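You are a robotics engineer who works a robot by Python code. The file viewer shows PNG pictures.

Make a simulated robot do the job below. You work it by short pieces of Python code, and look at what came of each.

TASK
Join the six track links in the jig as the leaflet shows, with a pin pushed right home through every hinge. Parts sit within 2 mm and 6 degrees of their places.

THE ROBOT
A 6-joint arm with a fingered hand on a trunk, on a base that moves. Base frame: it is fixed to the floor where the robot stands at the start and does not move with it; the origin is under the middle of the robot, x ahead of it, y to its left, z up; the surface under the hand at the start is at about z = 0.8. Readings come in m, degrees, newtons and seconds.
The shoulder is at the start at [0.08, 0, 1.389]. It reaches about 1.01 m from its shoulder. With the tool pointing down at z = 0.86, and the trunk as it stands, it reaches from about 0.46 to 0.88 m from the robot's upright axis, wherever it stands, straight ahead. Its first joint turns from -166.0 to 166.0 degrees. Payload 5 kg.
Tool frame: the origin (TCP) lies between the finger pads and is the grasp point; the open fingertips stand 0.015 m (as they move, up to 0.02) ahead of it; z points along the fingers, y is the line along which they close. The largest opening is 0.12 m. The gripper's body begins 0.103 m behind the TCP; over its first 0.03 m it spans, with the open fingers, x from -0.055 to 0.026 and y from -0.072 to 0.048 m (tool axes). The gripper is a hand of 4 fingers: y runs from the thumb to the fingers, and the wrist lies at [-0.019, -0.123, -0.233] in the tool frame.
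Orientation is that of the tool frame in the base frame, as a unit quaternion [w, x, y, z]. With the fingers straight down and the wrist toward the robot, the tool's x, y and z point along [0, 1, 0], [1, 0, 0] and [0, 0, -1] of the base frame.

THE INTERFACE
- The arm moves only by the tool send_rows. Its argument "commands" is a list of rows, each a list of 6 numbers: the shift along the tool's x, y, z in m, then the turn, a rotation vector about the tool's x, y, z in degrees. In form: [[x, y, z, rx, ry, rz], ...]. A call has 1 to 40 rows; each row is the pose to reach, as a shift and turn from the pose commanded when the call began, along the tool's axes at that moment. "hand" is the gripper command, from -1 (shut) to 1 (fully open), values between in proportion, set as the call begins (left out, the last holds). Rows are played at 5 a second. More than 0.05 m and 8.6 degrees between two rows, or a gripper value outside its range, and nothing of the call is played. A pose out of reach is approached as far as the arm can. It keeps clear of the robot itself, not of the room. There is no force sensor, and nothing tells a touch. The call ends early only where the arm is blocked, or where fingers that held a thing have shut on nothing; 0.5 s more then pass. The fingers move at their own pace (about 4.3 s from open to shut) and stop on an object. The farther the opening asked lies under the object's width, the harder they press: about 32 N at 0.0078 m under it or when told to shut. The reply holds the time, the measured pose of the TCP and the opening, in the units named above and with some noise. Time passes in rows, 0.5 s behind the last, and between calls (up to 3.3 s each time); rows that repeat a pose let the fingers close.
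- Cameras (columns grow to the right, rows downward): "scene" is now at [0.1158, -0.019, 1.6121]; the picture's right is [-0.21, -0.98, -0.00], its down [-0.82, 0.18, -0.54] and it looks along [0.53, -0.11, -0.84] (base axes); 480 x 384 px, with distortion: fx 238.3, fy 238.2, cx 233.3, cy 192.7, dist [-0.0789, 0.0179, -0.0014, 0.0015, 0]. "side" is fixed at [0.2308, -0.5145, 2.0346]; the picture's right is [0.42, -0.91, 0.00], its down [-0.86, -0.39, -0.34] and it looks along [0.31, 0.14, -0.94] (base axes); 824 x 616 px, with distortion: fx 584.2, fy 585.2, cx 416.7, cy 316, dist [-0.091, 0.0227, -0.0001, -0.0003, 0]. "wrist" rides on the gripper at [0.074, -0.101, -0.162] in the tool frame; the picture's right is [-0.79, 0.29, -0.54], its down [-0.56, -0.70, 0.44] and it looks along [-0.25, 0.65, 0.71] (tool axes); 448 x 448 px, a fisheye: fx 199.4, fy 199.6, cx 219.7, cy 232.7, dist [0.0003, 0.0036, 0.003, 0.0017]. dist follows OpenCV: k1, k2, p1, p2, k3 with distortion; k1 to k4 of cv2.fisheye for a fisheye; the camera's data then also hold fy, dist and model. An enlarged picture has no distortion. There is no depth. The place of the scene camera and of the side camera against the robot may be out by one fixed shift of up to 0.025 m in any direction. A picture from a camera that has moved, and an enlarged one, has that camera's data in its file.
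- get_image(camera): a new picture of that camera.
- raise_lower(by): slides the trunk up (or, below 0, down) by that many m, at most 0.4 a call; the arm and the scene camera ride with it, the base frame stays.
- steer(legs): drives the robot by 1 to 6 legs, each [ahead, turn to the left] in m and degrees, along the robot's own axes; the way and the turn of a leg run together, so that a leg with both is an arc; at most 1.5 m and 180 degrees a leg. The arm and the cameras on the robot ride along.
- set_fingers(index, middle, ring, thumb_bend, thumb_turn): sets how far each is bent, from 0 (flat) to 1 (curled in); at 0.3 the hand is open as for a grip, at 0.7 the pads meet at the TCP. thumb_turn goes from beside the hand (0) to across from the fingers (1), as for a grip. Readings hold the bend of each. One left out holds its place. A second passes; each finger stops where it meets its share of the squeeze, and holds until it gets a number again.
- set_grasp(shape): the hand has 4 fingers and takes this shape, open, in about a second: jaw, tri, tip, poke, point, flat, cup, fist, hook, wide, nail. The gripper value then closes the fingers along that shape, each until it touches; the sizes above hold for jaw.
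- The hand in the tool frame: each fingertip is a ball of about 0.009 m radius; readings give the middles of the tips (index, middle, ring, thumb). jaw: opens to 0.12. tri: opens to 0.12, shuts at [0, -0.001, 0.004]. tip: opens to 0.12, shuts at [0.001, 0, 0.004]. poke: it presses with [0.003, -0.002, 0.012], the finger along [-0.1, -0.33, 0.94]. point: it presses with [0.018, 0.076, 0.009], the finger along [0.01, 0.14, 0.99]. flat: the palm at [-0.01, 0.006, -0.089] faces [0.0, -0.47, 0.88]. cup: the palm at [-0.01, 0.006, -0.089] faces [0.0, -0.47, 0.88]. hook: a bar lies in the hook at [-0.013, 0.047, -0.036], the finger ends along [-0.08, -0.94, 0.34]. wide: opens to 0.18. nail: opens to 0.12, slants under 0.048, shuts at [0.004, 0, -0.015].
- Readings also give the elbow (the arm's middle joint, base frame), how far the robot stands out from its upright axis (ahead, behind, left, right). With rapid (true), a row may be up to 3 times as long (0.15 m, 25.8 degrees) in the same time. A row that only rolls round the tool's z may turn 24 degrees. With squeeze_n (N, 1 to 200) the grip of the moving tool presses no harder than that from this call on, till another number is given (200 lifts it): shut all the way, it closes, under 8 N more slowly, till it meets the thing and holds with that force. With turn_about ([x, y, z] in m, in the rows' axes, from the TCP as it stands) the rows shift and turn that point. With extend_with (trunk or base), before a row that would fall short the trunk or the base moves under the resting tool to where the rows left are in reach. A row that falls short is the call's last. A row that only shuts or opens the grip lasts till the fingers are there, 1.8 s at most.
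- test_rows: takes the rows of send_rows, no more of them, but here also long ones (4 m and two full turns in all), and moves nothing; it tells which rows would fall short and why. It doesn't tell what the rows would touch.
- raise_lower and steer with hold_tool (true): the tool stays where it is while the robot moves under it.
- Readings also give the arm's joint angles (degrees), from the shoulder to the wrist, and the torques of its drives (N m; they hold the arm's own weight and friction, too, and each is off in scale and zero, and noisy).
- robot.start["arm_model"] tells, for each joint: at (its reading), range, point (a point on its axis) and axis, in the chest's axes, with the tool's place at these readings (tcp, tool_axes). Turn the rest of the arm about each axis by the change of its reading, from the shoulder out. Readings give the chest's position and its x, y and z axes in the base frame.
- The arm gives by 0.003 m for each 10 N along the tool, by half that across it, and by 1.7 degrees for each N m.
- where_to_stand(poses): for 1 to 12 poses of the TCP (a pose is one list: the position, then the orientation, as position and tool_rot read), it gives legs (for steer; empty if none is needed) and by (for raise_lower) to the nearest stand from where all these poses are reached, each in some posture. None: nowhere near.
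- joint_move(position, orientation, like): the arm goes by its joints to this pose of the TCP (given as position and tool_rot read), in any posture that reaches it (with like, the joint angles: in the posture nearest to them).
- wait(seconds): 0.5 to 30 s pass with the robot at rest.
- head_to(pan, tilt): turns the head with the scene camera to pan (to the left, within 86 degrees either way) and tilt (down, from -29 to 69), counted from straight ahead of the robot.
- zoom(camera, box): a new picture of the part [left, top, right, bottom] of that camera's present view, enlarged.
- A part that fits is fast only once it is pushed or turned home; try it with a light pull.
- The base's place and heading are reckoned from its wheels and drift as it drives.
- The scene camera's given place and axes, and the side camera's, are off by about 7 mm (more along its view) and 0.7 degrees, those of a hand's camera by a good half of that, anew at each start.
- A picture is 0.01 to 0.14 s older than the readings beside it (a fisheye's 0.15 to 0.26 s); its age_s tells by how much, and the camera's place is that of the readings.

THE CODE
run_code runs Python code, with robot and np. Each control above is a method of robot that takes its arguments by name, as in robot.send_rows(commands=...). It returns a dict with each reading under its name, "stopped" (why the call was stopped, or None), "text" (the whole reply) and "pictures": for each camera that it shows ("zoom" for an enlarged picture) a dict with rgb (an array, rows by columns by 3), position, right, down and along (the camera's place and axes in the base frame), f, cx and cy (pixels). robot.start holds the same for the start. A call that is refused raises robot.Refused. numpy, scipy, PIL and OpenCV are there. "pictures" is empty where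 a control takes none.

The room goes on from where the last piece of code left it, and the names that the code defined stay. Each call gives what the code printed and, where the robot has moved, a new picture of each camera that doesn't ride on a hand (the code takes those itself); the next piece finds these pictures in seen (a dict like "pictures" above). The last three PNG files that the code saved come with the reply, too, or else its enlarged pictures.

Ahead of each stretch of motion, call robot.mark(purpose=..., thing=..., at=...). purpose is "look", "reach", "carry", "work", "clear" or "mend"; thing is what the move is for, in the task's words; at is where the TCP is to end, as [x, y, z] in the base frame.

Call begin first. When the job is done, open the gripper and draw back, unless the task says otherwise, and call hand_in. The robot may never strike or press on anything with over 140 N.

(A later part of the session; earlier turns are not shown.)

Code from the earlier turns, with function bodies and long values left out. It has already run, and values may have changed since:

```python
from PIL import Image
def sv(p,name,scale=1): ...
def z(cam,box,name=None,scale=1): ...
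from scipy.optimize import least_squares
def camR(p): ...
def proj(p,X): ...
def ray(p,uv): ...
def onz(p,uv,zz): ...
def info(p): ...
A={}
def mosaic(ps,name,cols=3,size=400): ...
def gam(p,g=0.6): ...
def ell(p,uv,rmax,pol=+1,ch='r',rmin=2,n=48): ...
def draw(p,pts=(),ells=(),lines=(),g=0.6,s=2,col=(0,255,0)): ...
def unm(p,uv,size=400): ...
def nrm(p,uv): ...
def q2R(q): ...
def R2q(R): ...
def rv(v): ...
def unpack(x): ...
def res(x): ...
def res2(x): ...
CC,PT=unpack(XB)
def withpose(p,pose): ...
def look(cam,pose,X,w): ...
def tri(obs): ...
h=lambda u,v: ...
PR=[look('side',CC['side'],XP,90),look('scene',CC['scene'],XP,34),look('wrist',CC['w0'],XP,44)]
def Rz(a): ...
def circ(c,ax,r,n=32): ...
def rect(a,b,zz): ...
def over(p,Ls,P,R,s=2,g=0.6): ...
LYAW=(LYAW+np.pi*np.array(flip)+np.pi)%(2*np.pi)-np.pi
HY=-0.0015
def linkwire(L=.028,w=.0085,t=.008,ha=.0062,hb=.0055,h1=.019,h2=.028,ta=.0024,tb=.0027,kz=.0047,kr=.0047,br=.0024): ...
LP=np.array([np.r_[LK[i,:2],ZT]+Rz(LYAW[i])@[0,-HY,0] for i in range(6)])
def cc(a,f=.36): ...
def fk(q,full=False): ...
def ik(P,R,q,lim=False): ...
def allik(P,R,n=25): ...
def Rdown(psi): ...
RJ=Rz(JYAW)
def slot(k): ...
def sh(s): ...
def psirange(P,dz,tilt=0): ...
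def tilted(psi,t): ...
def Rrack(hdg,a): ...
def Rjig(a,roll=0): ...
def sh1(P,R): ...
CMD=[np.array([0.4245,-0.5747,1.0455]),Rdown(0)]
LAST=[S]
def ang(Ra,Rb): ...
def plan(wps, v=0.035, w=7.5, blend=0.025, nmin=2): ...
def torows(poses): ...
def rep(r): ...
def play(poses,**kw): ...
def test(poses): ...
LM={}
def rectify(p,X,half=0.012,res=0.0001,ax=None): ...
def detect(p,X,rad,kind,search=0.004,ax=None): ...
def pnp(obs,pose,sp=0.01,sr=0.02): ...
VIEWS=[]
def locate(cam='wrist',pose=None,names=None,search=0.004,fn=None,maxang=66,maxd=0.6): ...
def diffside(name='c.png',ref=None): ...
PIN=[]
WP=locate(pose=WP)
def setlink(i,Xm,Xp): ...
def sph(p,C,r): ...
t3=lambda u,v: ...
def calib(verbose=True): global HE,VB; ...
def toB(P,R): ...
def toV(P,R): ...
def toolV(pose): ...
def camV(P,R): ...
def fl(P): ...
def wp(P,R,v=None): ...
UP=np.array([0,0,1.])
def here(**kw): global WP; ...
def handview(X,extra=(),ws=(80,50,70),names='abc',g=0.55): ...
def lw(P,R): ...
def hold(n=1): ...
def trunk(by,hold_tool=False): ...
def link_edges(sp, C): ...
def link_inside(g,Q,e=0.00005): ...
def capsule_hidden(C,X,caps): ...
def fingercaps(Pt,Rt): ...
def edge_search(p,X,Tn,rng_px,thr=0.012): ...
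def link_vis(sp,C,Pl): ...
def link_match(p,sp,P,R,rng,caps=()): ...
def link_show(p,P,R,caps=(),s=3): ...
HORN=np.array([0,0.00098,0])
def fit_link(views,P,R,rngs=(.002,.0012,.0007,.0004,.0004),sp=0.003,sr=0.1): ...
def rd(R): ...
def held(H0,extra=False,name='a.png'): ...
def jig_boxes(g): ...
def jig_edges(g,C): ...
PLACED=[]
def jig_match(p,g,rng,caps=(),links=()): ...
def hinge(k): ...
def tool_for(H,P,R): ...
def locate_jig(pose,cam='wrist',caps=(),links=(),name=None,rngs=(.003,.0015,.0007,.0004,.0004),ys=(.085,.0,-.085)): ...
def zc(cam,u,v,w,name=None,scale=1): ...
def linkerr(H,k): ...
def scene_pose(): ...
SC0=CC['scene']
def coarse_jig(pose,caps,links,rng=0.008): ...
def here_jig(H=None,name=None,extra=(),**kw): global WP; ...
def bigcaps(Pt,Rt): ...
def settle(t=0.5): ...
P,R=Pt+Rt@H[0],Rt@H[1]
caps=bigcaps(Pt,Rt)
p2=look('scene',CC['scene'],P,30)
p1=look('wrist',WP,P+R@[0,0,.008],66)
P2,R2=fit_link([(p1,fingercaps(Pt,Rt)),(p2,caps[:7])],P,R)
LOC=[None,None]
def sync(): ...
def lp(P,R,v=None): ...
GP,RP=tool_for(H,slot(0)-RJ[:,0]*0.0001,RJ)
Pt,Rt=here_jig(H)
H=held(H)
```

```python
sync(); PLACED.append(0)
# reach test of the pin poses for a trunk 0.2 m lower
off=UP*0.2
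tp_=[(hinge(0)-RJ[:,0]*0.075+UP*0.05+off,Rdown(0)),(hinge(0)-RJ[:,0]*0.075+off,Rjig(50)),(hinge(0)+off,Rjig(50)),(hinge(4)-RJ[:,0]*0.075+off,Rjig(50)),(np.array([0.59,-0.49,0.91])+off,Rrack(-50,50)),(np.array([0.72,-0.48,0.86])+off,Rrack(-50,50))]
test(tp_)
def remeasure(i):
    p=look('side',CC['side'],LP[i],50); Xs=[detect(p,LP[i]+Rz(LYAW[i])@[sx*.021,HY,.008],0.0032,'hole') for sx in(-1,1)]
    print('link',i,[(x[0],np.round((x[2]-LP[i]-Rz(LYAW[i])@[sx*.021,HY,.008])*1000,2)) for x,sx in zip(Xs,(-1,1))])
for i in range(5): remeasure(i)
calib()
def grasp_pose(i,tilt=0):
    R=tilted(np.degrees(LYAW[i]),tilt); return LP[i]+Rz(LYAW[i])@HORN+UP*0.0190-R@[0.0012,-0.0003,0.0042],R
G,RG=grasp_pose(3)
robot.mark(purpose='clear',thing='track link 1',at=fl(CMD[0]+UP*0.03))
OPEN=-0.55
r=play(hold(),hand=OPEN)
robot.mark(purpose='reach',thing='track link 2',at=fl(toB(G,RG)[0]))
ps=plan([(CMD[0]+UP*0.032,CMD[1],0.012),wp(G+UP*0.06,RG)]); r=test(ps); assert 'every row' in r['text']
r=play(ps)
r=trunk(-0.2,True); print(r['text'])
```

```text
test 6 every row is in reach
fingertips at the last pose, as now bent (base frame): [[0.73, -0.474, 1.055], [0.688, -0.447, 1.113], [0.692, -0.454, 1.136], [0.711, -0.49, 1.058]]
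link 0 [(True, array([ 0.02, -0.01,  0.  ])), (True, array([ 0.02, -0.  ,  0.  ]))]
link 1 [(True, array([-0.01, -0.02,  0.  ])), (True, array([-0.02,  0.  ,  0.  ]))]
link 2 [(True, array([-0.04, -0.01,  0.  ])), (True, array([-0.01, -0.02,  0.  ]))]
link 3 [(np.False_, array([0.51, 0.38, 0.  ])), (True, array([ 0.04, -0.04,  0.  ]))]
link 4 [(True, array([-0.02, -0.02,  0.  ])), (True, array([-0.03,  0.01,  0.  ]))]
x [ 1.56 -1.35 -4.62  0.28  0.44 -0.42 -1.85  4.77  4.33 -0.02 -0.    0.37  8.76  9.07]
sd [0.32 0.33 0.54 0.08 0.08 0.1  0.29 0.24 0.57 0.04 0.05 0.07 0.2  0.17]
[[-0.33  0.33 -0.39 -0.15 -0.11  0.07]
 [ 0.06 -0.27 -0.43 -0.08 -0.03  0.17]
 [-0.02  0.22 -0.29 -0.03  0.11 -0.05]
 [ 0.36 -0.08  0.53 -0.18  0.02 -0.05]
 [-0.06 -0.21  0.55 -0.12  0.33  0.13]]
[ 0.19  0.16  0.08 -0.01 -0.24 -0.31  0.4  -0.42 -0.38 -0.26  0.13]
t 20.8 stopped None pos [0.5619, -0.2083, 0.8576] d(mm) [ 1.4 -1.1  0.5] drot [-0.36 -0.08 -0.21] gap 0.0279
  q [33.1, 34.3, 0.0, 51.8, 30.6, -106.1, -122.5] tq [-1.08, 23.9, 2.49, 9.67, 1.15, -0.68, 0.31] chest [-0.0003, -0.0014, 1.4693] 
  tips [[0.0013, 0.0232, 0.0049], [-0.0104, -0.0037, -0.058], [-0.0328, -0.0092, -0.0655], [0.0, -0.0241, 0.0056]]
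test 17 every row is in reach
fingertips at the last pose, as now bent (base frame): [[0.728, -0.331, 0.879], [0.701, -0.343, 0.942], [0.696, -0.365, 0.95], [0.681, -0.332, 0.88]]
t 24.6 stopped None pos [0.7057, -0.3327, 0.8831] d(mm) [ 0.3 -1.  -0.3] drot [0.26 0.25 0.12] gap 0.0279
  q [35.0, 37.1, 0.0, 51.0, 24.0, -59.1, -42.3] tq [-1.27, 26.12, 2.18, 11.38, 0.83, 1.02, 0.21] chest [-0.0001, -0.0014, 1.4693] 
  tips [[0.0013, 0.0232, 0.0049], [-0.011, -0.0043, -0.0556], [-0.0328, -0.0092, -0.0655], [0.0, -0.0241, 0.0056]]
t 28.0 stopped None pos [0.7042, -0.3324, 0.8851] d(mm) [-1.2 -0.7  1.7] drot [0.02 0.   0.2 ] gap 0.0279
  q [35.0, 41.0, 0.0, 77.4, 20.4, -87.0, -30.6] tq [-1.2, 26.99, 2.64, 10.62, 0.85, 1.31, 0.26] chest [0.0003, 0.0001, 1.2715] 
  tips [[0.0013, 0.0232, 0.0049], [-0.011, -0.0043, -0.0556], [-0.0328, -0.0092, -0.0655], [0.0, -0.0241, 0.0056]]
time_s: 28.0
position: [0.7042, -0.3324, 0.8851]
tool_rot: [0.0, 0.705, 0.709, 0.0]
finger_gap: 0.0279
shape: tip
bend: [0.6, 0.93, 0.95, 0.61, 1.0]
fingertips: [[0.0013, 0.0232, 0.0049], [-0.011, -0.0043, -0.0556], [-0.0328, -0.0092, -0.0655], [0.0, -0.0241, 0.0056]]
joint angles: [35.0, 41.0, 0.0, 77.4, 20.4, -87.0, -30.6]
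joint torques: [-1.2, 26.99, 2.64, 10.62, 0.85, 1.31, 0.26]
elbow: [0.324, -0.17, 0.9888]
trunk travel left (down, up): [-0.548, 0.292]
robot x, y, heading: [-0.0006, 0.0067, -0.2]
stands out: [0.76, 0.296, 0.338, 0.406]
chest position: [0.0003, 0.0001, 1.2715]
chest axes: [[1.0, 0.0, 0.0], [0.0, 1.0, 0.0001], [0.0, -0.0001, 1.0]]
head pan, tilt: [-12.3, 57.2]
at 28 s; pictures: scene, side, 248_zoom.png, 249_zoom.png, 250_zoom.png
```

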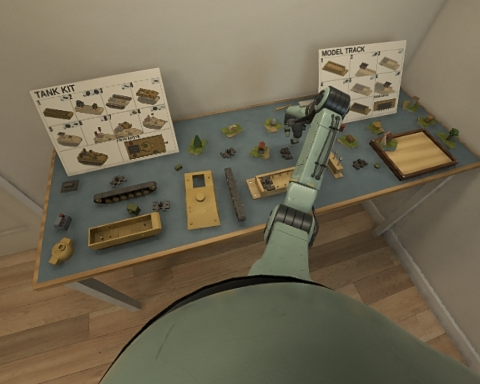

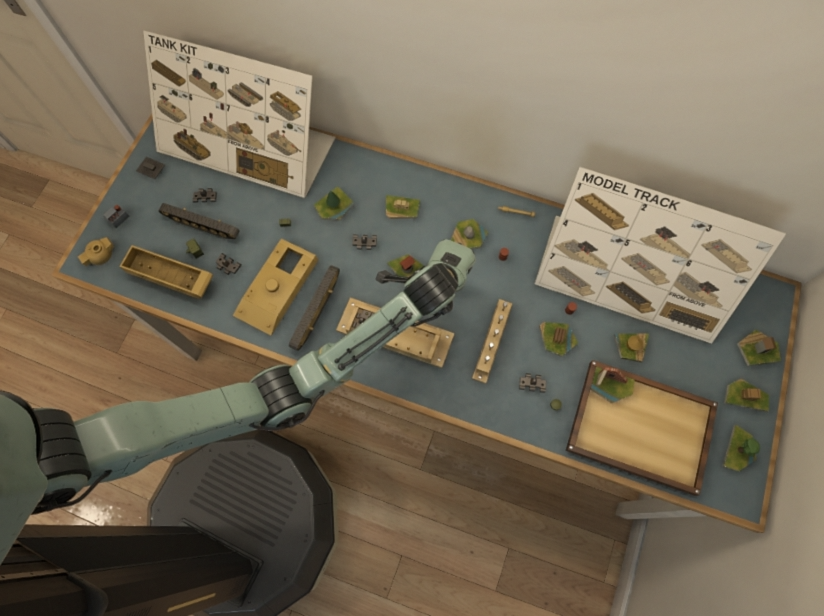

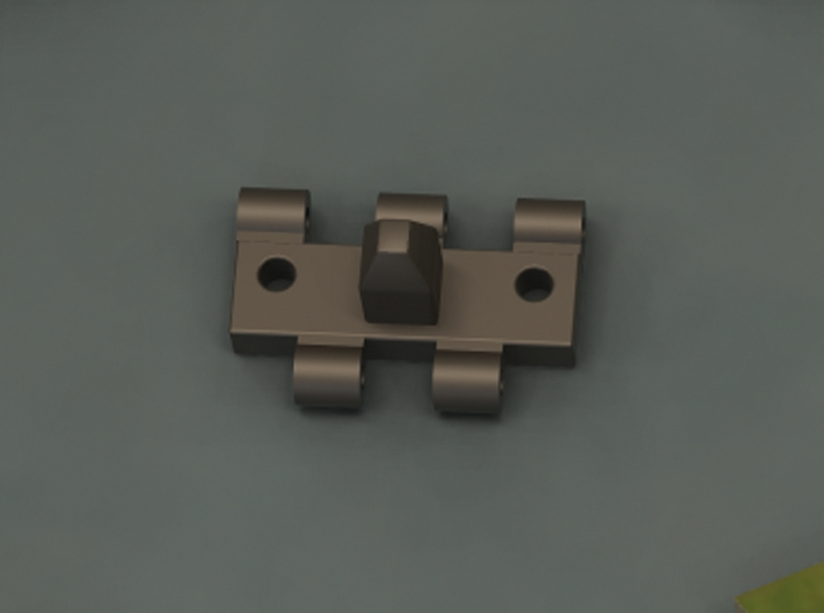

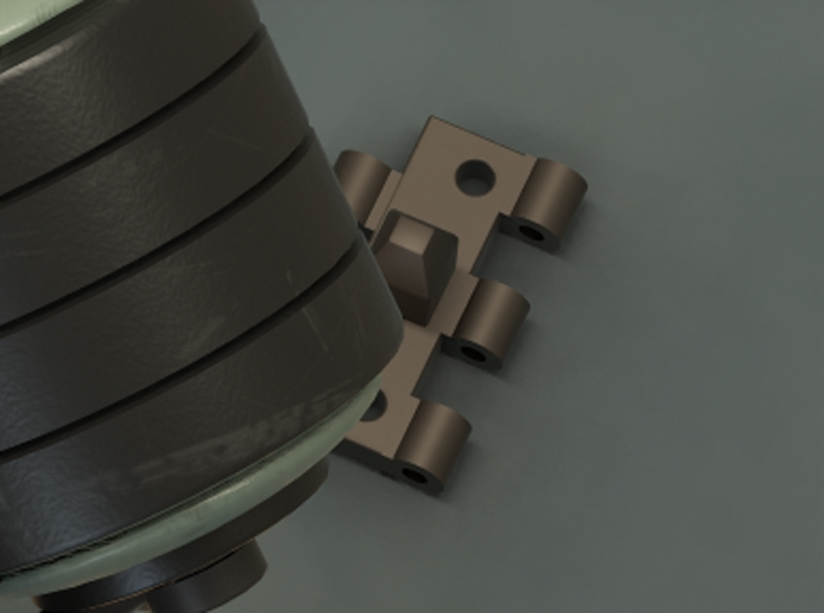

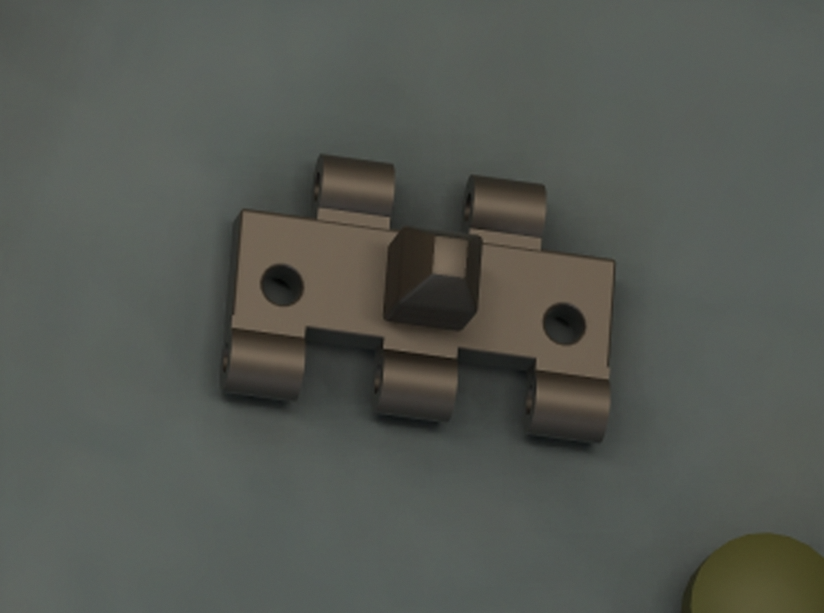

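```python
Pt,Rt=here(search=0.006)
scene_pose(); print(CC['scene'][0]-SC0[0])
def see_link(i,name='a.png'):
    Pt,Rt=toolV(WP); caps=fingercaps(Pt,Rt); p=look('wrist',WP,LP[i]+UP*.008,64)
    P,R=fit_link([(p,caps)],LP[i].copy(),Rz(LYAW[i]),rngs=(.003,.002,.0012,.0007,.0004,.0004),sr=0.005); Image.fromarray(link_show(p,P,R,caps,2)).save(name)
    print('link',i,'off',np.round((P-LP[i])*1000,2),rd(R@Rz(LYAW[i]).T)); return P,R
P,R=see_link(3)
hv=handview(Pt,ws=(70,50,0),names='bcc')
```

```text
locate {'L2_0': 0.04, 'L2_1': 0.06, 'L3_0': 0.04, 'L3_1': 0.03, 'L4_0': 0.07, 'sj0': 0.37, 'sj2': 0.43, 'sr': 0.86} sd [0.6  0.3  0.26 0.06 0.14 0.02]
 cam in cmd tool [ 0.0704 -0.1002 -0.1626] vs nominal [ 2.4272 -2.4955  0.9293] [0.3322 0.395  0.0468]
 toolV [ 0.7072 -0.3373  0.8794] err mm [0.14 0.08 0.33] deg [-0.09  0.06  0.2 ]
locate {'L0_0': 0.01, 'L0_1': 0.04, 'L1_0': 0.06, 'L1_1': 0.04, 'L2_0': 0.03, 'L2_1': 0.04, 'L3_0': 0.07, 'L3_1': 0.01, 'L4_0': 0.07, 'L4_1': 0.08, 'sj0': 0.3, 'sj1': 0.16, 'sr': 0.83} sd [0.46 0.35 0.42 0.02 0.04 0.01]
[-0.      0.0004 -0.1174]
fit n 367 med 0.18 sd [0.06 0.04 0.14 0.08 0.07 0.03]
link 3 off [ 0.22 -0.   -0.47] [ 0.11  0.15 -0.09]
at 28 s; pictures: a.png, b.png, c.png
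```

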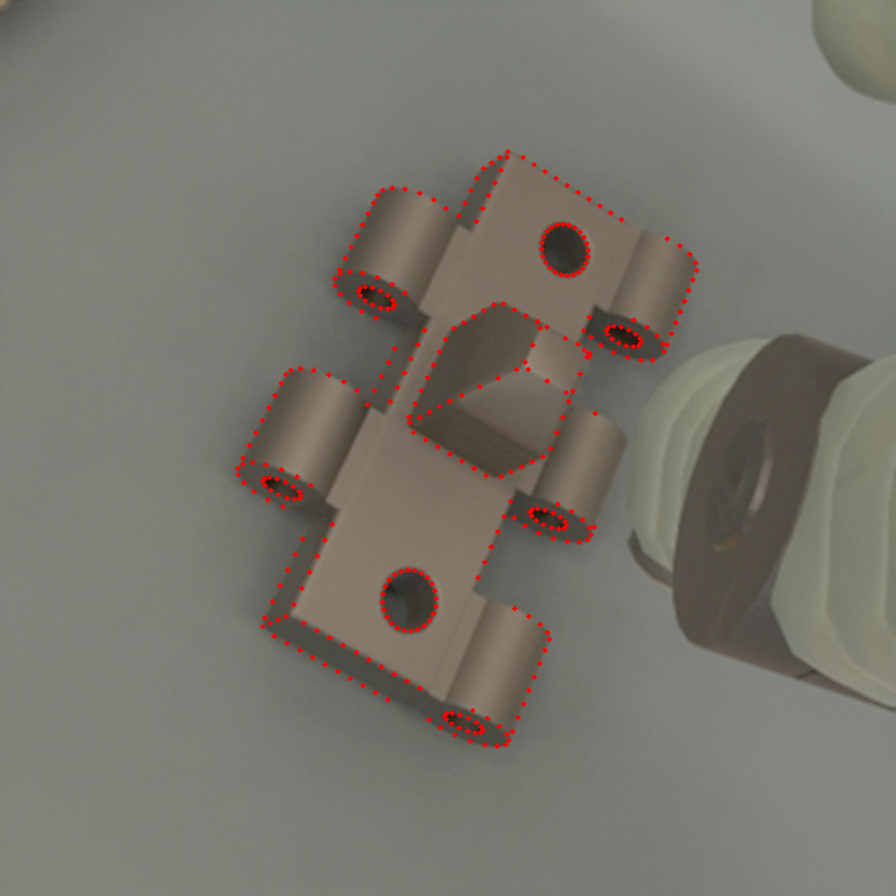

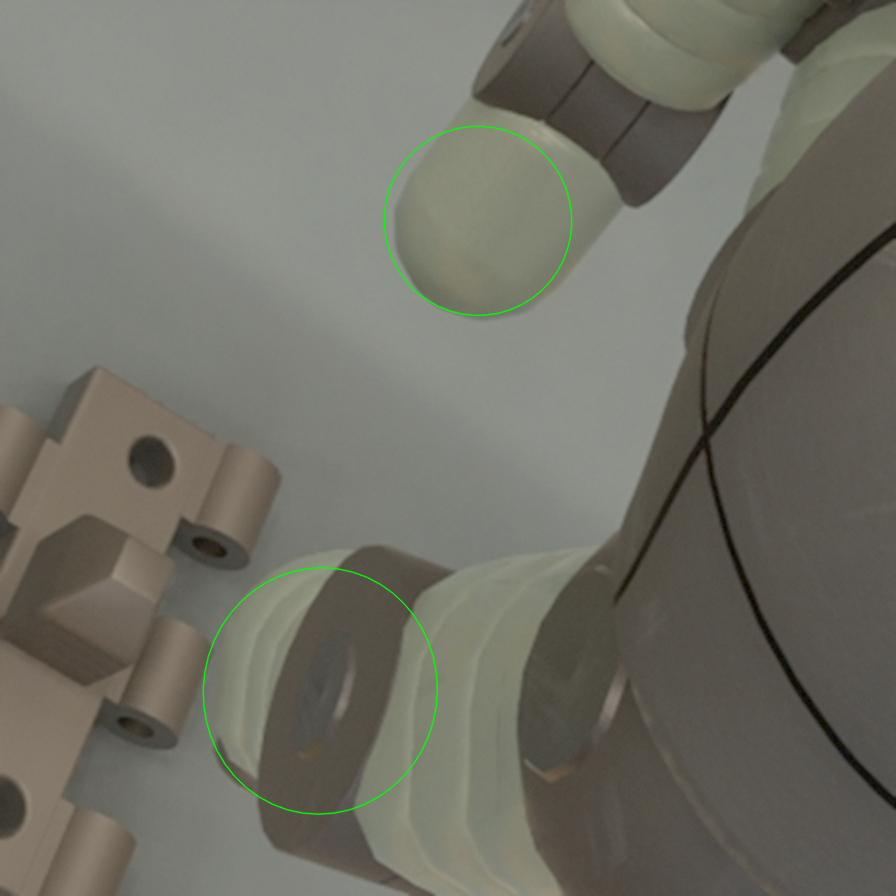

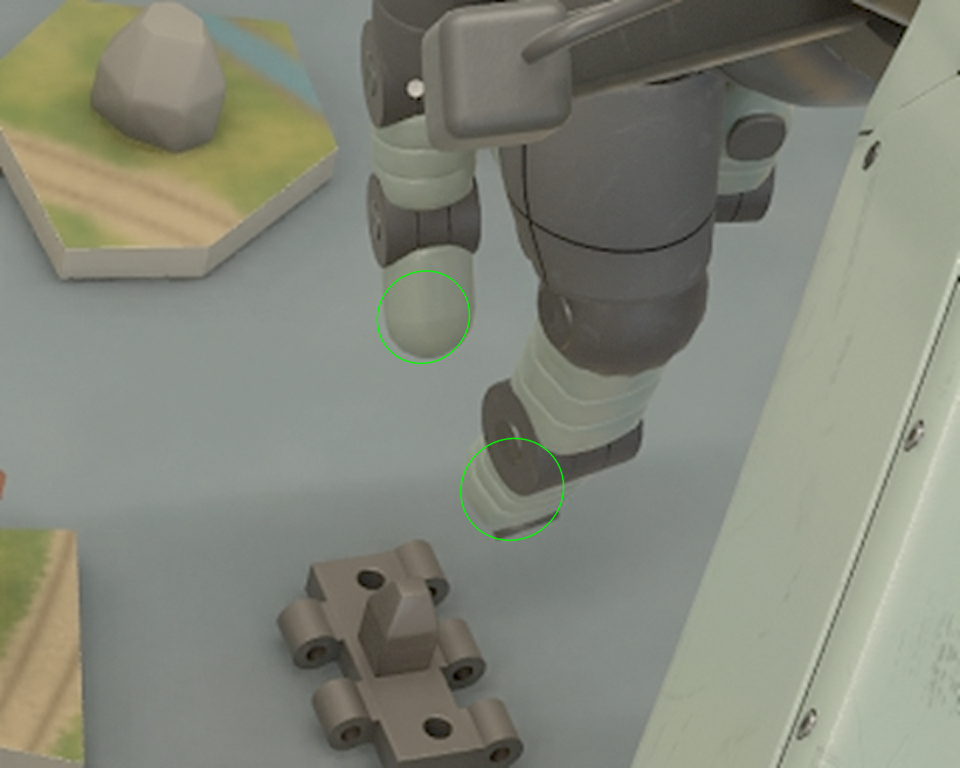

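```python
LM.pop('sr',None)
def grasp_pose(i,tilt=0):
    R=tilted(np.degrees(LYAW[i]),tilt); return LP[i]+Rz(LYAW[i])@HORN+UP*0.0185-R@[0.0010,-0.0003,0.0042],R
sync(); G,RG=grasp_pose(3)
r=play(plan([lp(G+UP*0.015,RG,0.02),lp(G,RG,0.008)])); settle()
def here_link(i):
    # tool pose from the link lying on the table, orientation from the arm
    global WP
    Pc,Rc=toV(CMD[0]-LOC[0],CMD[1]); WP=camV(Pc,Rc); P,R=see_link(i); WP=(WP[0]-(P-LP[i]),WP[1]); Pt,Rt=toolV(WP); return Pt,Rt,np.linalg.norm(P-LP[i])
Pt,Rt,e=here_link(3); print((Pt-G)*1000)
assert e<0.0015
r=play(hold(),hand=-1,squeeze_n=14)
H0=(Rt.T@(LP[3]-Pt),Rt.T@Rz(LYAW[3])); H=held(H0,name='b.png')
```

```text
t 29.6 stopped None pos [0.7047, -0.3324, 0.824] d(mm) [-0.5 -0.8  1.4] drot [-0.08  0.06 -0.09] gap 0.0279
  q [35.0, 37.9, 0.0, 72.5, 20.5, -79.4, -33.0] tq [-1.33, 25.93, 2.48, 11.38, 0.81, 1.03, 0.27] chest [0.0003, 0.0, 1.2715] 
  tips [[0.0013, 0.0232, 0.0049], [-0.011, -0.0043, -0.0556], [-0.0328, -0.0092, -0.0655], [0.0, -0.0241, 0.0056]]
fit n 211 med 0.32 sd [0.09 0.06 0.14 0.08 0.08 0.04]
link 3 off [ 0.56 -0.06 -0.69] [0.17 0.08 0.03]
[-0.5603  0.0624  0.6908]
t 31.8 stopped None pos [0.7045, -0.3325, 0.8237] d(mm) [-0.7 -0.9  1.1] drot [-0.08  0.06 -0.09] gap 0.0088
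  q [35.0, 37.9, 0.0, 72.5, 20.5, -79.4, -32.9] tq [-1.53, 25.98, 2.62, 11.35, 0.91, 1.05, 0.33] chest [0.0003, 0.0, 1.2715] 
  tips [[0.0022, 0.0127, 0.0044], [-0.0104, -0.0052, -0.0618], [-0.0326, -0.0081, -0.0717], [0.0006, -0.0119, 0.0033]]
fit n 214 med 0.25 sd [0.06 0.04 0.1  0.11 0.07 0.04]
in hand [-0.12  1.18 22.93] change [-0.04  0.94 -0.46] [ 0.32  0.14 -2.5 ]
at 32 s; pictures: scene, side, a.png, b.png
```

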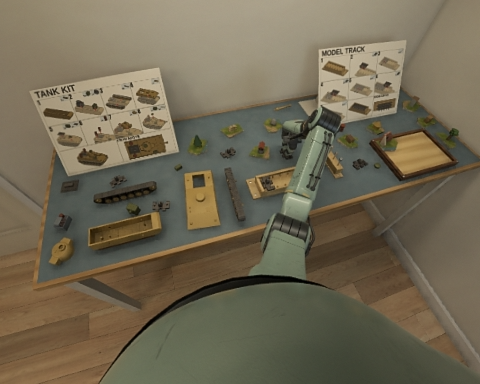

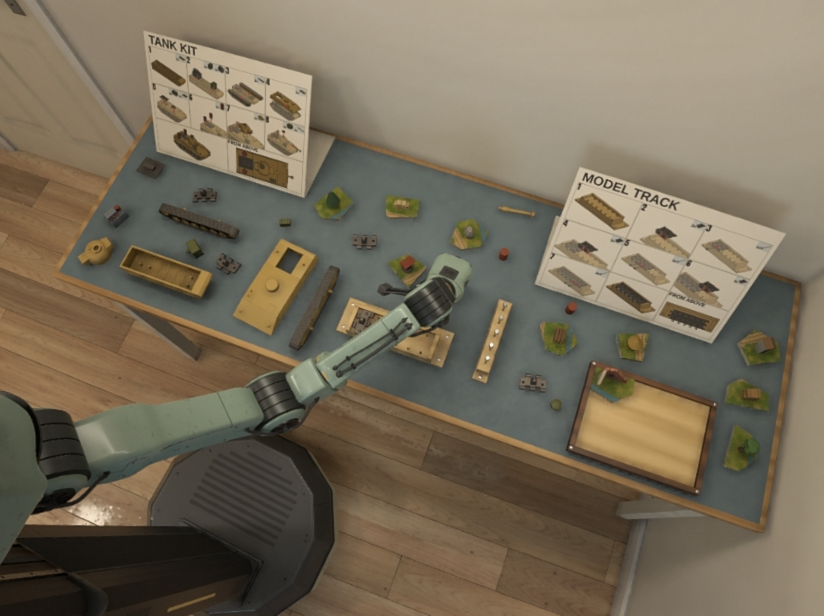

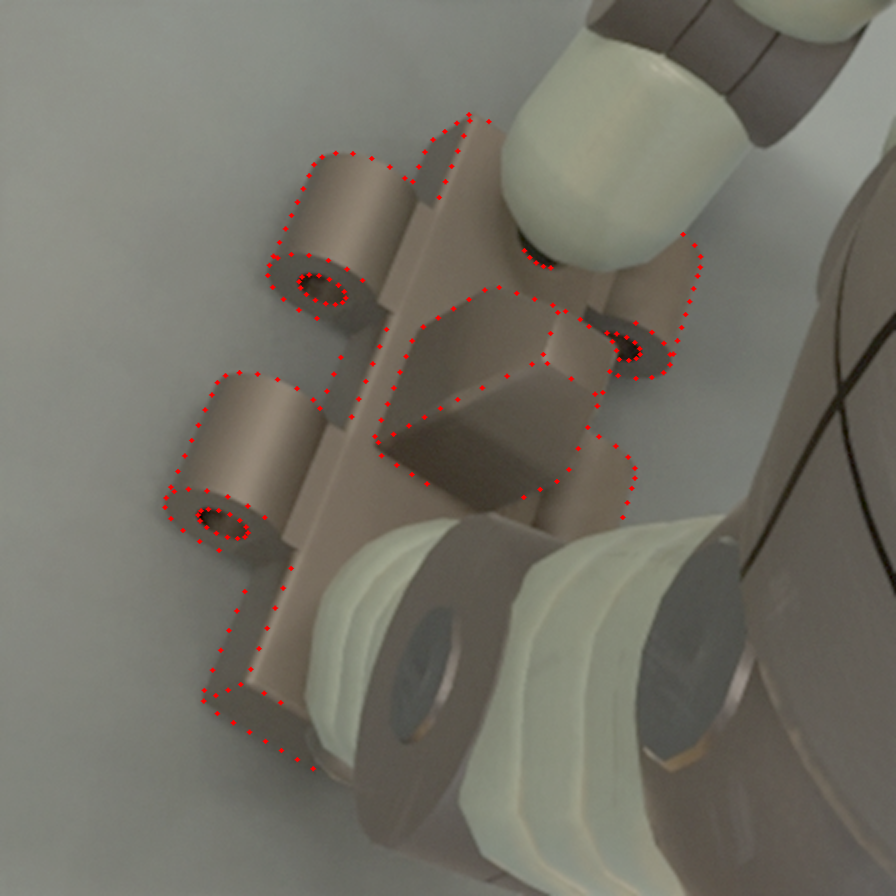

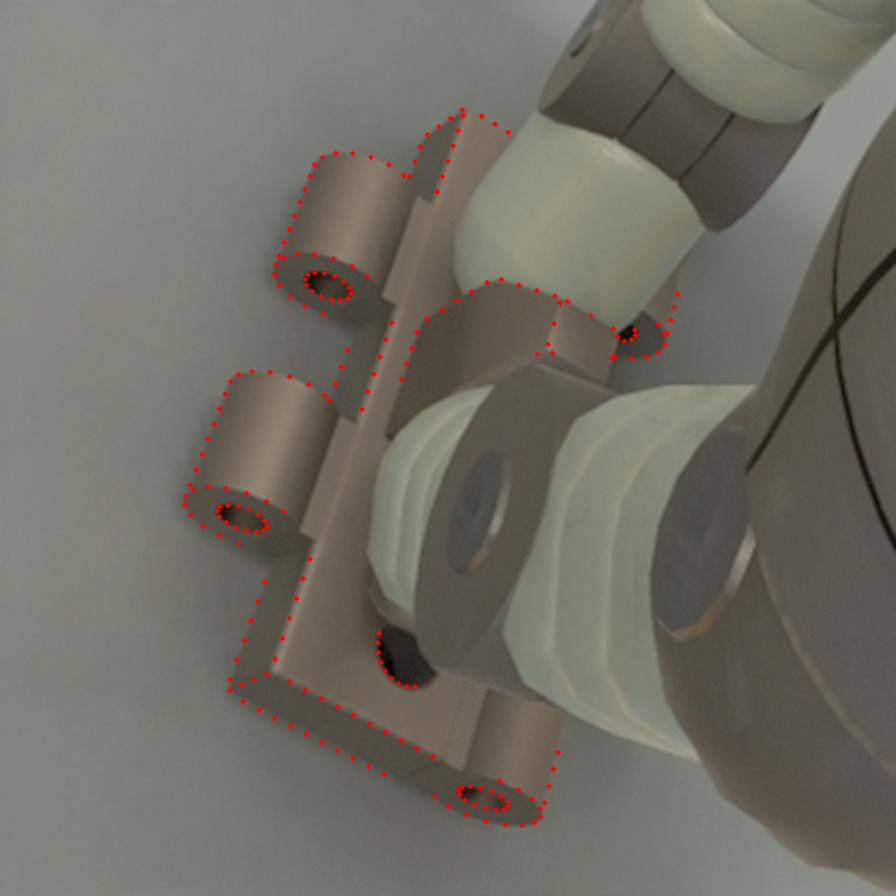

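```python
def carry_link(i,k,n,via=(),h=0.013,lift=0.055):
    global H,Pt,Rt
    for kk in('L%d_0'%i,'L%d_1'%i): LM.pop(kk,None)
    GP,RP=tool_for(H,slot(k),RJ)
    robot.mark(purpose='carry',thing='track link %d'%n,at=fl(toB(GP,RP)[0]))
    ps=plan([(CMD[0]+UP*lift,CMD[1],0.02)]+list(via)+[wp(GP+UP*0.032-RJ[:,1]*0.006,RP),wp(GP+UP*h,RP,0.008)]); r=test(ps); assert 'every row' in r['text']
    play(ps); settle(); measure_held(k)
def measure_held(k):
    global H,Pt,Rt
    Pt,Rt=here_jig(H,'b.png'); H=held(H); linkerr(H,k)
    scene_pose(); P,R=Pt+Rt@H[0],Rt@H[1]; caps=bigcaps(Pt,Rt)
    p2=look('scene',CC['scene'],P,36); p1=look('wrist',WP,P+R@[0,0,.008],66)
    P2,R2=fit_link([(p1,fingercaps(Pt,Rt)),(p2,caps)],P,R,rngs=(.0007,.0004,.0004))
    print('two cams',np.round(RJ.T@(P2-slot(k))*1000,2),rd(RJ.T@R2))
    p3=look('wrist',WP,slot(k-1)+UP*.008,80); cap3=fingercaps(Pt,Rt)+[(P+R@[-.028,yy,.005],P+R@[.028,yy,.005],.0075,.0075) for yy in(0,.008,.015)]
    P3,R3=fit_link([(p3,cap3)],slot(k-1),RJ,rngs=(.001,.0006,.0004),sr=.01); print('neighbour',np.round(RJ.T@(P3-slot(k-1))*1000,2),rd(RJ.T@R3))
    mosaic([link_show(p1,P2,R2,fingercaps(Pt,Rt)),link_show(p2,P2,R2,caps)],'a.png',2,700)
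    H=(Rt.T@(P2-Pt),Rt.T@R2)
carry_link(3,1,2)
```

```text
test 13 every row is in reach
fingertips at the last pose, as now bent (base frame): [[0.573, -0.234, 0.866], [0.555, -0.248, 0.933], [0.553, -0.27, 0.943], [0.548, -0.237, 0.868]]
t 34.7 stopped None pos [0.5592, -0.237, 0.8703] d(mm) [-1.3 -0.6  0.1] drot [0.29 0.14 0.17] gap 0.0088
  q [36.3, 18.9, 0.0, 114.2, 22.7, -101.6, -27.7] tq [-0.83, 19.02, 2.73, 10.41, 0.87, 1.39, 0.26] chest [0.0005, 0.0001, 1.2715] 
  tips [[0.0018, 0.0137, 0.0041], [-0.0108, -0.0033, -0.069], [-0.0328, -0.0053, -0.0785], [0.0006, -0.0119, 0.0033]]
coarse [15.0001 -0.0003  0.0004]
jig fit n 333 med 0.24 sd [0.29 0.12 0.16 0.03 0.08 0.01]
 toolV [ 0.5624 -0.2411  0.8661] err mm [-0.3   0.1   0.15] deg [-0.17  0.25  0.12]
fit n 217 med 0.25 sd [0.06 0.04 0.1  0.09 0.08 0.04]
in hand [-0.22  1.1  22.97] change [-0.1  -0.08  0.04] [ 0.01 -0.32 -0.06]
link vs slot (mm, jig axes) [-0.47 -0.03 13.1 ] deg [-0.47  0.3   0.17]
locate {'L0_0': 0.03, 'L0_1': 0.03, 'L1_0': 0.07, 'L1_1': 0.06, 'L2_0': 0.02, 'L2_1': 0.03, 'L4_0': 0.04, 'L4_1': 0.07, 'sj0': 0.21, 'sj1': 0.11} sd [0.5  0.35 0.45 0.02 0.04 0.01]
fit n 405 med 0.34 sd [0.06 0.04 0.1  0.09 0.08 0.04]
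two cams [-0.22 -0.14 12.69] [-0.45  0.12  0.2 ]
fit n 255 med 0.24 sd [0.1  0.04 0.17 0.1  0.1  0.05]
neighbour [ 0.12 -0.28 -0.66] [-0.1   0.04 -0.06]
at 35 s; pictures: scene, side, b.png, a.png
```

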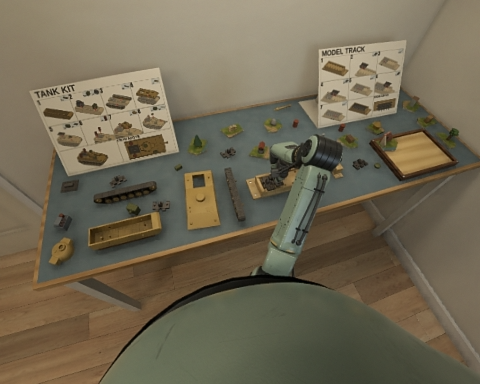

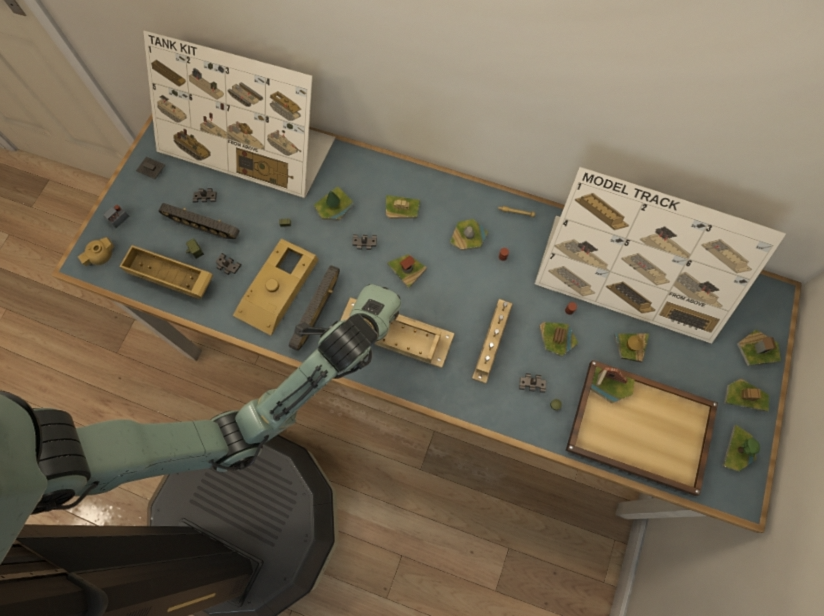

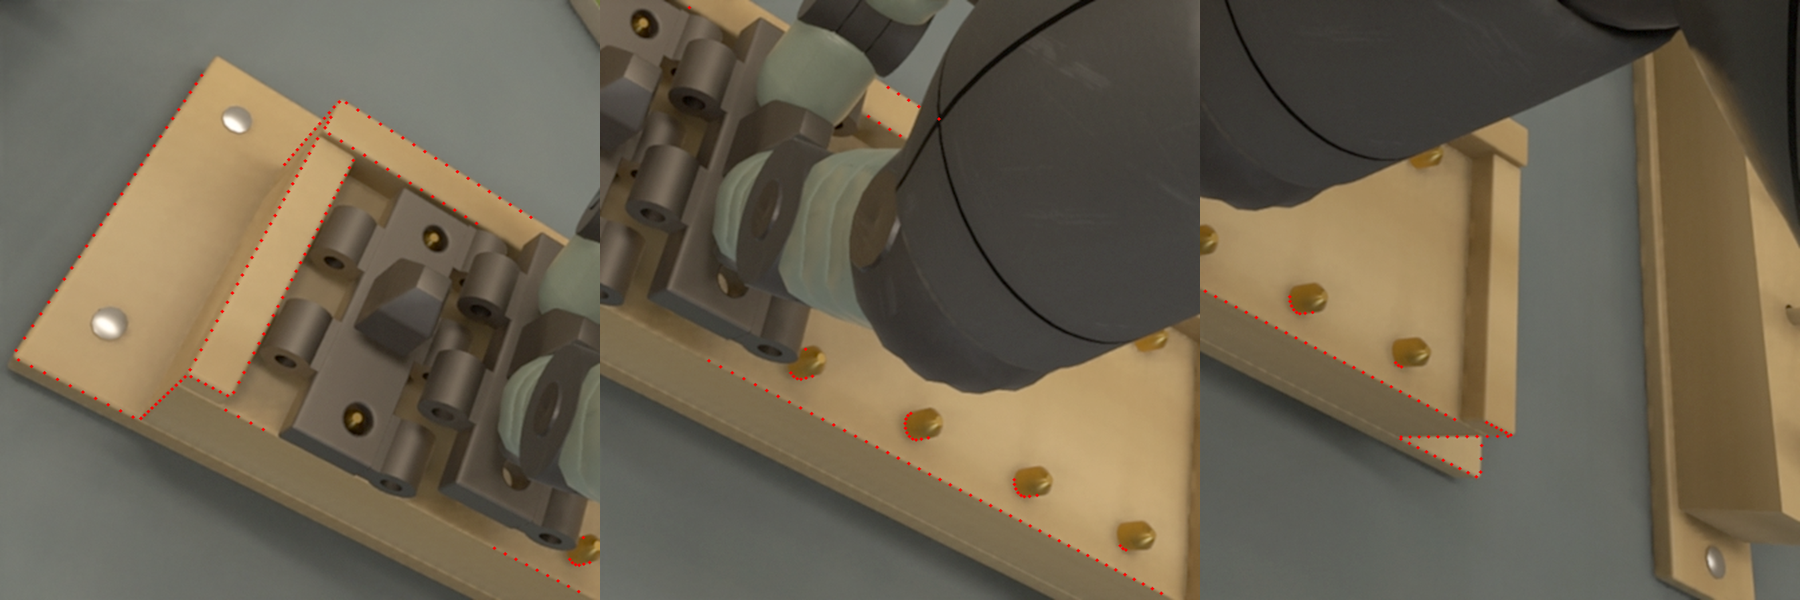

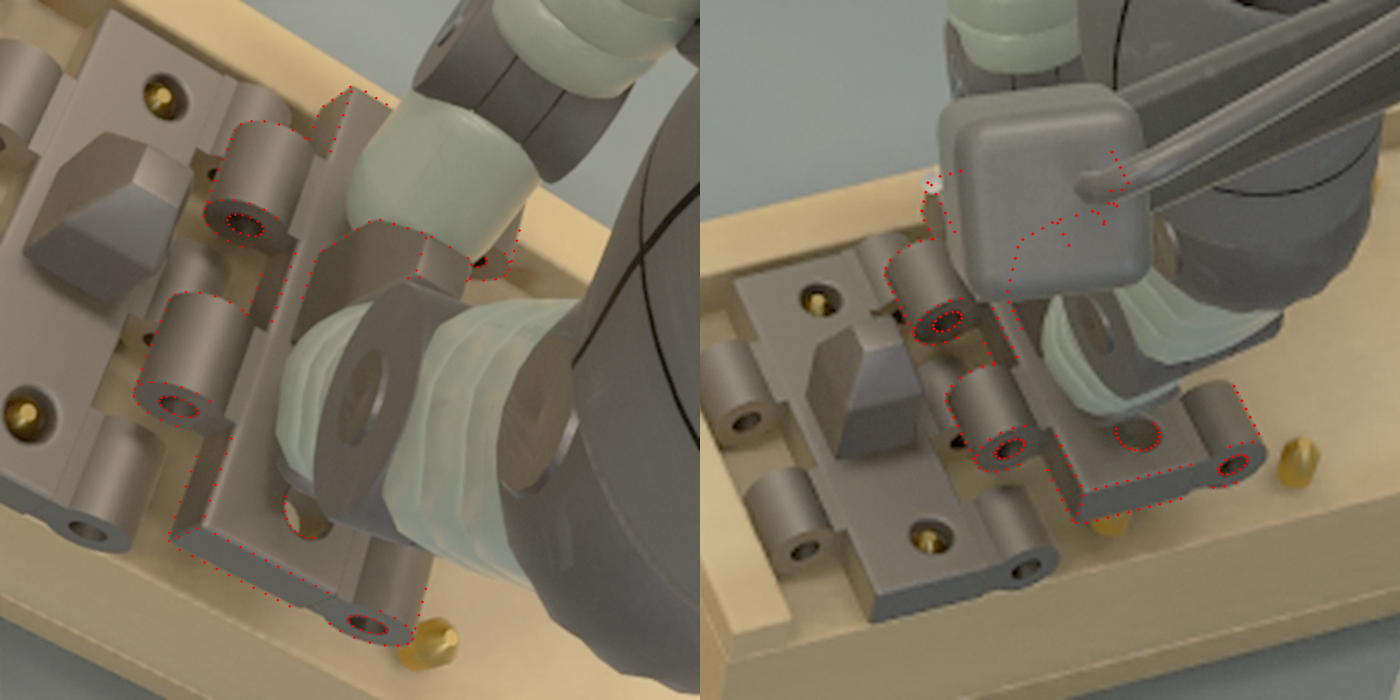

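```python
def seat(k,off=(0,0)):
    global H,Pt,Rt
    sync(); GP,RP=tool_for(H,slot(k)+RJ@[off[0],off[1],0],RJ)
    play(plan([lp(GP+UP*0.0108,RP,0.003),lp(GP-UP*0.0004,RP,0.003)])); settle()
    Pt,Rt=here_jig(H); VIEWS.pop(); H=held(H); linkerr(H,k)
seat(1,(-0.0001,-0.0001))
```

```text
t 36.8 stopped None pos [0.5601, -0.2383, 0.8573] d(mm) [-0.5 -1.7  0.2] drot [ 0.16  0.07 -0.11] gap 0.0088
  q [36.4, 17.8, 0.0, 113.2, 22.8, -99.6, -27.8] tq [-0.75, 18.21, 2.58, 9.93, 0.84, 1.36, 0.29] chest [0.0004, 0.0, 1.2715] 
  tips [[0.0018, 0.0137, 0.0041], [-0.0108, -0.0033, -0.069], [-0.0328, -0.0053, -0.0785], [0.0006, -0.0119, 0.0033]]
coarse [12.4777 -0.001   0.0004]
jig fit n 246 med 0.25 sd [0.25 0.13 0.15 0.03 0.07 0.02]
 toolV [ 0.5626 -0.2411  0.853 ] err mm [-0.2   0.23  0.15] deg [-0.08  0.13 -0.13]
fit n 177 med 0.27 sd [0.06 0.05 0.11 0.11 0.08 0.05]
in hand [-0.2   1.02 22.93] change [ 0.11 -0.34 -0.45] [ 0.24 -0.72  0.25]
link vs slot (mm, jig axes) [-0.28  0.17  0.06] deg [-0.63  0.15 -0.5 ]
at 37 s; pictures: scene, side, a.png
```

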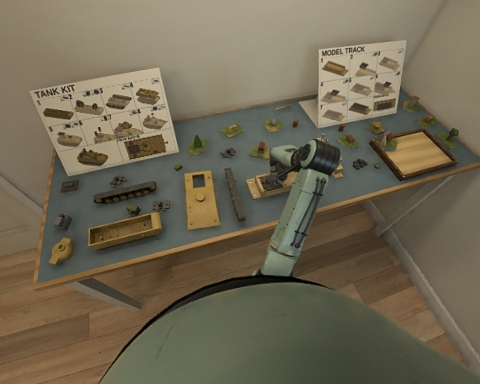

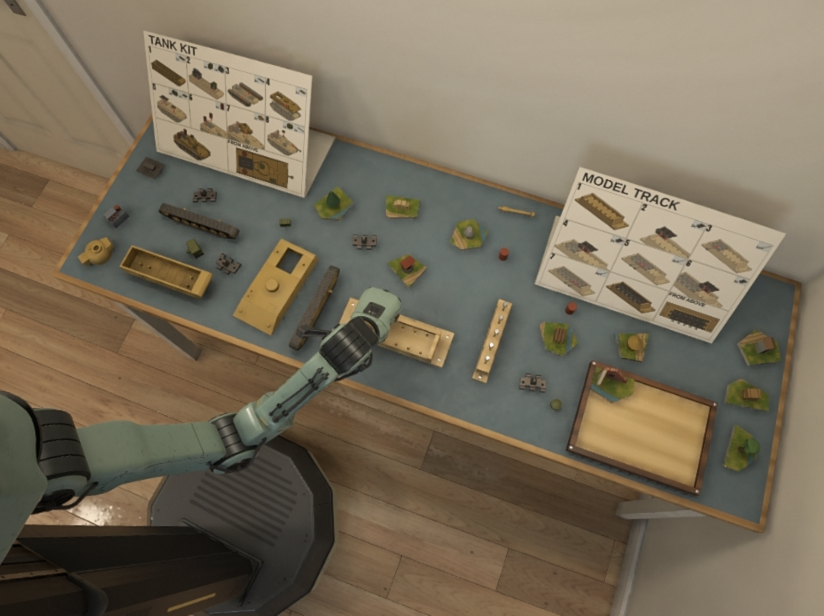

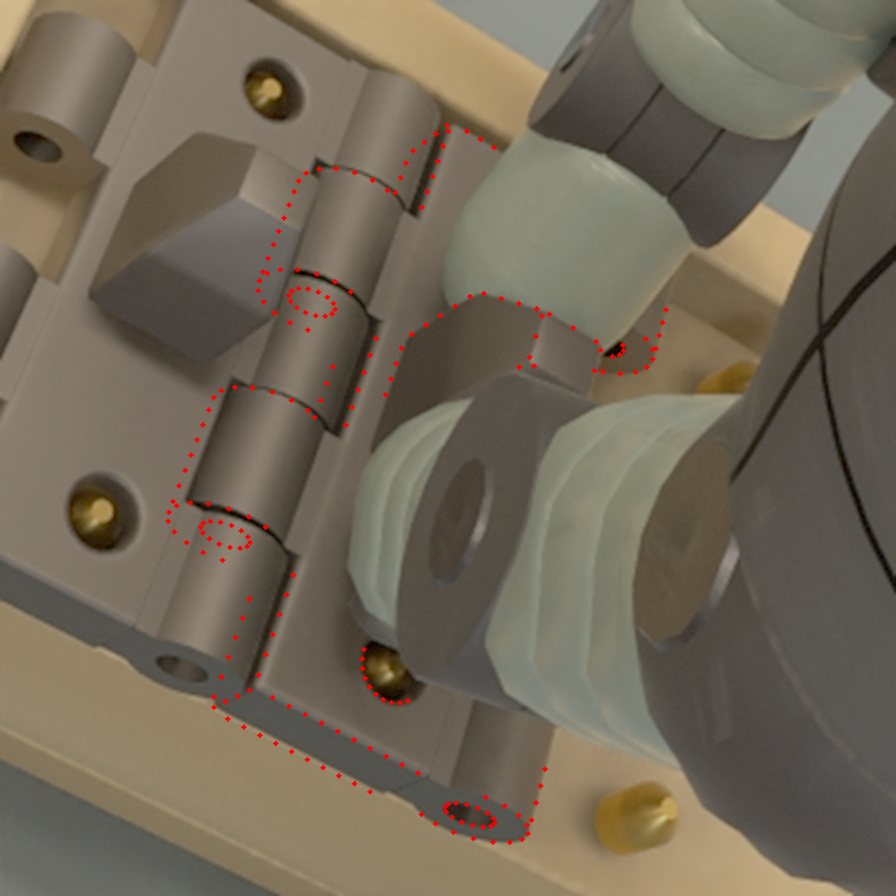

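```python
PLACED.append(1)
PP=dict(hr=.005,tr=.004,ch=.001,hl=.012,sr=.0019,L=.067,tl=.004,r0=.0008)
def pin_edges(g,T,d,C,smax=None,smin=None):
    v=C-T; v=v-(v@d)*d; D=np.linalg.norm(v); e1=v/D; e2=np.cross(d,e1); P=[];Tn=[]; along=(C-T)@d
    def sil(r0,r1,s0,s1,n):
        for sg in(-1,1):
            a=T+d*s0+r0*(e1*r0/D+sg*e2*np.sqrt(1-(r0/D)**2)); b=T+d*s1+r1*(e1*r1/D+sg*e2*np.sqrt(1-(r1/D)**2)); s=np.linspace(.5/n,1-.5/n,n)[:,None]
            P.append(a+(b-a)*s); Tn.append(np.tile((b-a)/np.linalg.norm(b-a),(n,1)))
    def arc(r,s,a0,a1,n):
        th=np.linspace(a0,a1,n)[:,None]; P.append(T+d*s+r*(np.cos(th)*e1+np.sin(th)*e2)); Tn.append(-np.sin(th)*e1+np.cos(th)*e2)
    arc(g['tr'],0,-1.4,1.4,8); arc(g['tr'],0,1.7,4.6,8); arc(g['hr'],g['hl'],-1.4,1.4,16); sil(g['hr'],g['hr'],g['ch'],g['hl'],8)
    sil(g['sr'],g['sr'],g['hl'],g['L']-g['tl'],40); sil(g['sr'],g['r0'],g['L']-g['tl'],g['L'],4); arc(g['r0'],g['L'],-.8,.8,5)
    return np.vstack(P),np.vstack(Tn)
def pin_match(p,g,T,d,rng,caps=(),smax=1):
    X,Tn=pin_edges(g,T,d,p['position']); r=p['position']-X; r/=np.linalg.norm(r,axis=1)[:,None]
    Q=X[:,None]+np.arange(.0005,.04,.0007)[None,:,None]*r[:,None]-T; s=Q@d; rr=np.linalg.norm(Q-s[...,None]*d,axis=2)
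    vis=~((s>g['ch'])&(s<g['hl']-1e-4)&(rr<g['hr']-1e-4)).any(1)&((X-T)@d<smax)
    if len(caps): vis&=~capsule_hidden(p['position'],X,caps)
    q,nv,ok,w=edge_search(p,X,Tn,max(1.5,rng*p['f']/((T-p['position'])@p['along']))); return q,nv,ok&vis,w,X,vis
def fit_pin(views,T,d,smax=1,rngs=(.0015,.001,.0006,.0004,.0004),sp=.002,sr=.05,free=()):
    global PP
    T0,d0=T.copy(),d.copy()
    for rng in rngs:
        Ms=[pin_match(p,PP,T,d,rng,c,smax) for p,c in views]; e1=np.cross(d,[.3,.8,.2]); e1/=np.linalg.norm(e1); e2=np.cross(d,e1)
        def un(x):
            dn=d+x[3]*e1+x[4]*e2; return T+x[:3],dn/np.linalg.norm(dn),{**PP,**{k:PP[k]+float(v) for k,v in zip(free,x[5:])}}
        def f(x):
            Tn,dn,g=un(x)
            return np.r_[np.concatenate([(((proj(p,pin_edges(g,Tn,dn,p['position'])[0])-m[0])*m[1]).sum(1)*m[3])[m[2]] for (p,c),m in zip(views,Ms)]),(Tn-T0)/sp*.5,(dn-d0)/sr*.5,x[5:]/.004]
        s=least_squares(f,np.zeros(5+len(free)),x_scale=[1e-3]*3+[.02]*2+[1e-3]*len(free),loss='cauchy',f_scale=max(.5,rng*1500)); T,d,PP=un(s.x)
    sd=np.sqrt(np.diag(np.linalg.inv(s.jac.T@s.jac)))*.5
    print('pin fit n',[int(m[2].sum()) for m in Ms],'med',round(float(np.median(abs(s.fun))),2),'sd',np.round(sd[:5]*[1e3,1e3,1e3,57,57],2)); return T,d
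def pin_show(p,T,d,caps=(),smax=1,s=3):
    m=pin_match(p,PP,T,d,.0004,caps,smax); return draw(p,pts=proj(p,m[4][m[5]]),s=s,g=.7)
T,d=fit_pin([(p,()) for p in PR],PIN[0].copy(),-UP,smax=.035,free=('hr','tr','hl','sr')); print(T,d,PP)
mosaic([pin_show(p,T,d,smax=.035) for p in PR],'a.png',3,600)
PINP=[];o=[]
for i in range(5):
    vs=[(look('side',CC['side'],PIN[i]-UP*.015,50),()),(look('scene',CC['scene'],PIN[i]-UP*.015,26),bigcaps(Pt,Rt))]+([(PR[1],()),(PR[2],())] if i<3 else [(withpose(A['w_rack'],CC['w0']),())])
    T,d=fit_pin(vs,PIN[i].copy(),-UP,smax=.035); PINP.append((T,d)); print(i,T,d,T+d*0.0364); o+=[pin_show(p,T,d,c,smax=.035) for p,c in vs[:2]]
mosaic(o,'b.png',4,350)
```

```text
pin fit n [63, 76, 78] med 0.21 sd [0.04 0.02 0.08 0.15 0.07]
[ 0.5914 -0.4914  0.867 ] [-0.0241  0.0061 -0.9997] {'hr': 0.0049590472352323, 'tr': 0.0040323832637590385, 'ch': 0.001, 'hl': 0.009999077952756168, 'sr': 0.0019570747836582325, 'L': 0.067, 'tl': 0.004, 'r0': 0.0008}
pin fit n [64, 0, 76, 78] med 0.15 sd [0.04 0.02 0.06 0.12 0.05]
0 [ 0.5914 -0.4914  0.867 ] [-0.0222  0.0065 -0.9997] [ 0.5906 -0.4912  0.8306]
pin fit n [64, 0, 71, 76] med 0.23 sd [0.04 0.02 0.07 0.13 0.06]
1 [ 0.6209 -0.4881  0.8671] [ 0.0144 -0.0055 -0.9999] [ 0.6214 -0.4883  0.8307]
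pin fit n [68, 0, 75, 75] med 0.24 sd [0.04 0.02 0.06 0.13 0.06]
2 [ 0.6537 -0.4871  0.8671] [ 0.0011  0.0184 -0.9998] [ 0.6537 -0.4864  0.8307]
pin fit n [69, 0, 75] med 0.22 sd [0.07 0.02 0.15 0.28 0.12]
3 [ 0.6869 -0.4837  0.8674] [-0.0218  0.0068 -0.9997] [ 0.6861 -0.4835  0.831 ]
pin fit n [68, 0, 70] med 0.19 sd [0.07 0.02 0.14 0.3  0.13]
4 [ 0.7188 -0.481   0.8672] [-0.0233  0.0036 -0.9997] [ 0.718  -0.4809  0.8308]
at 37 s; pictures: a.png, b.png
```

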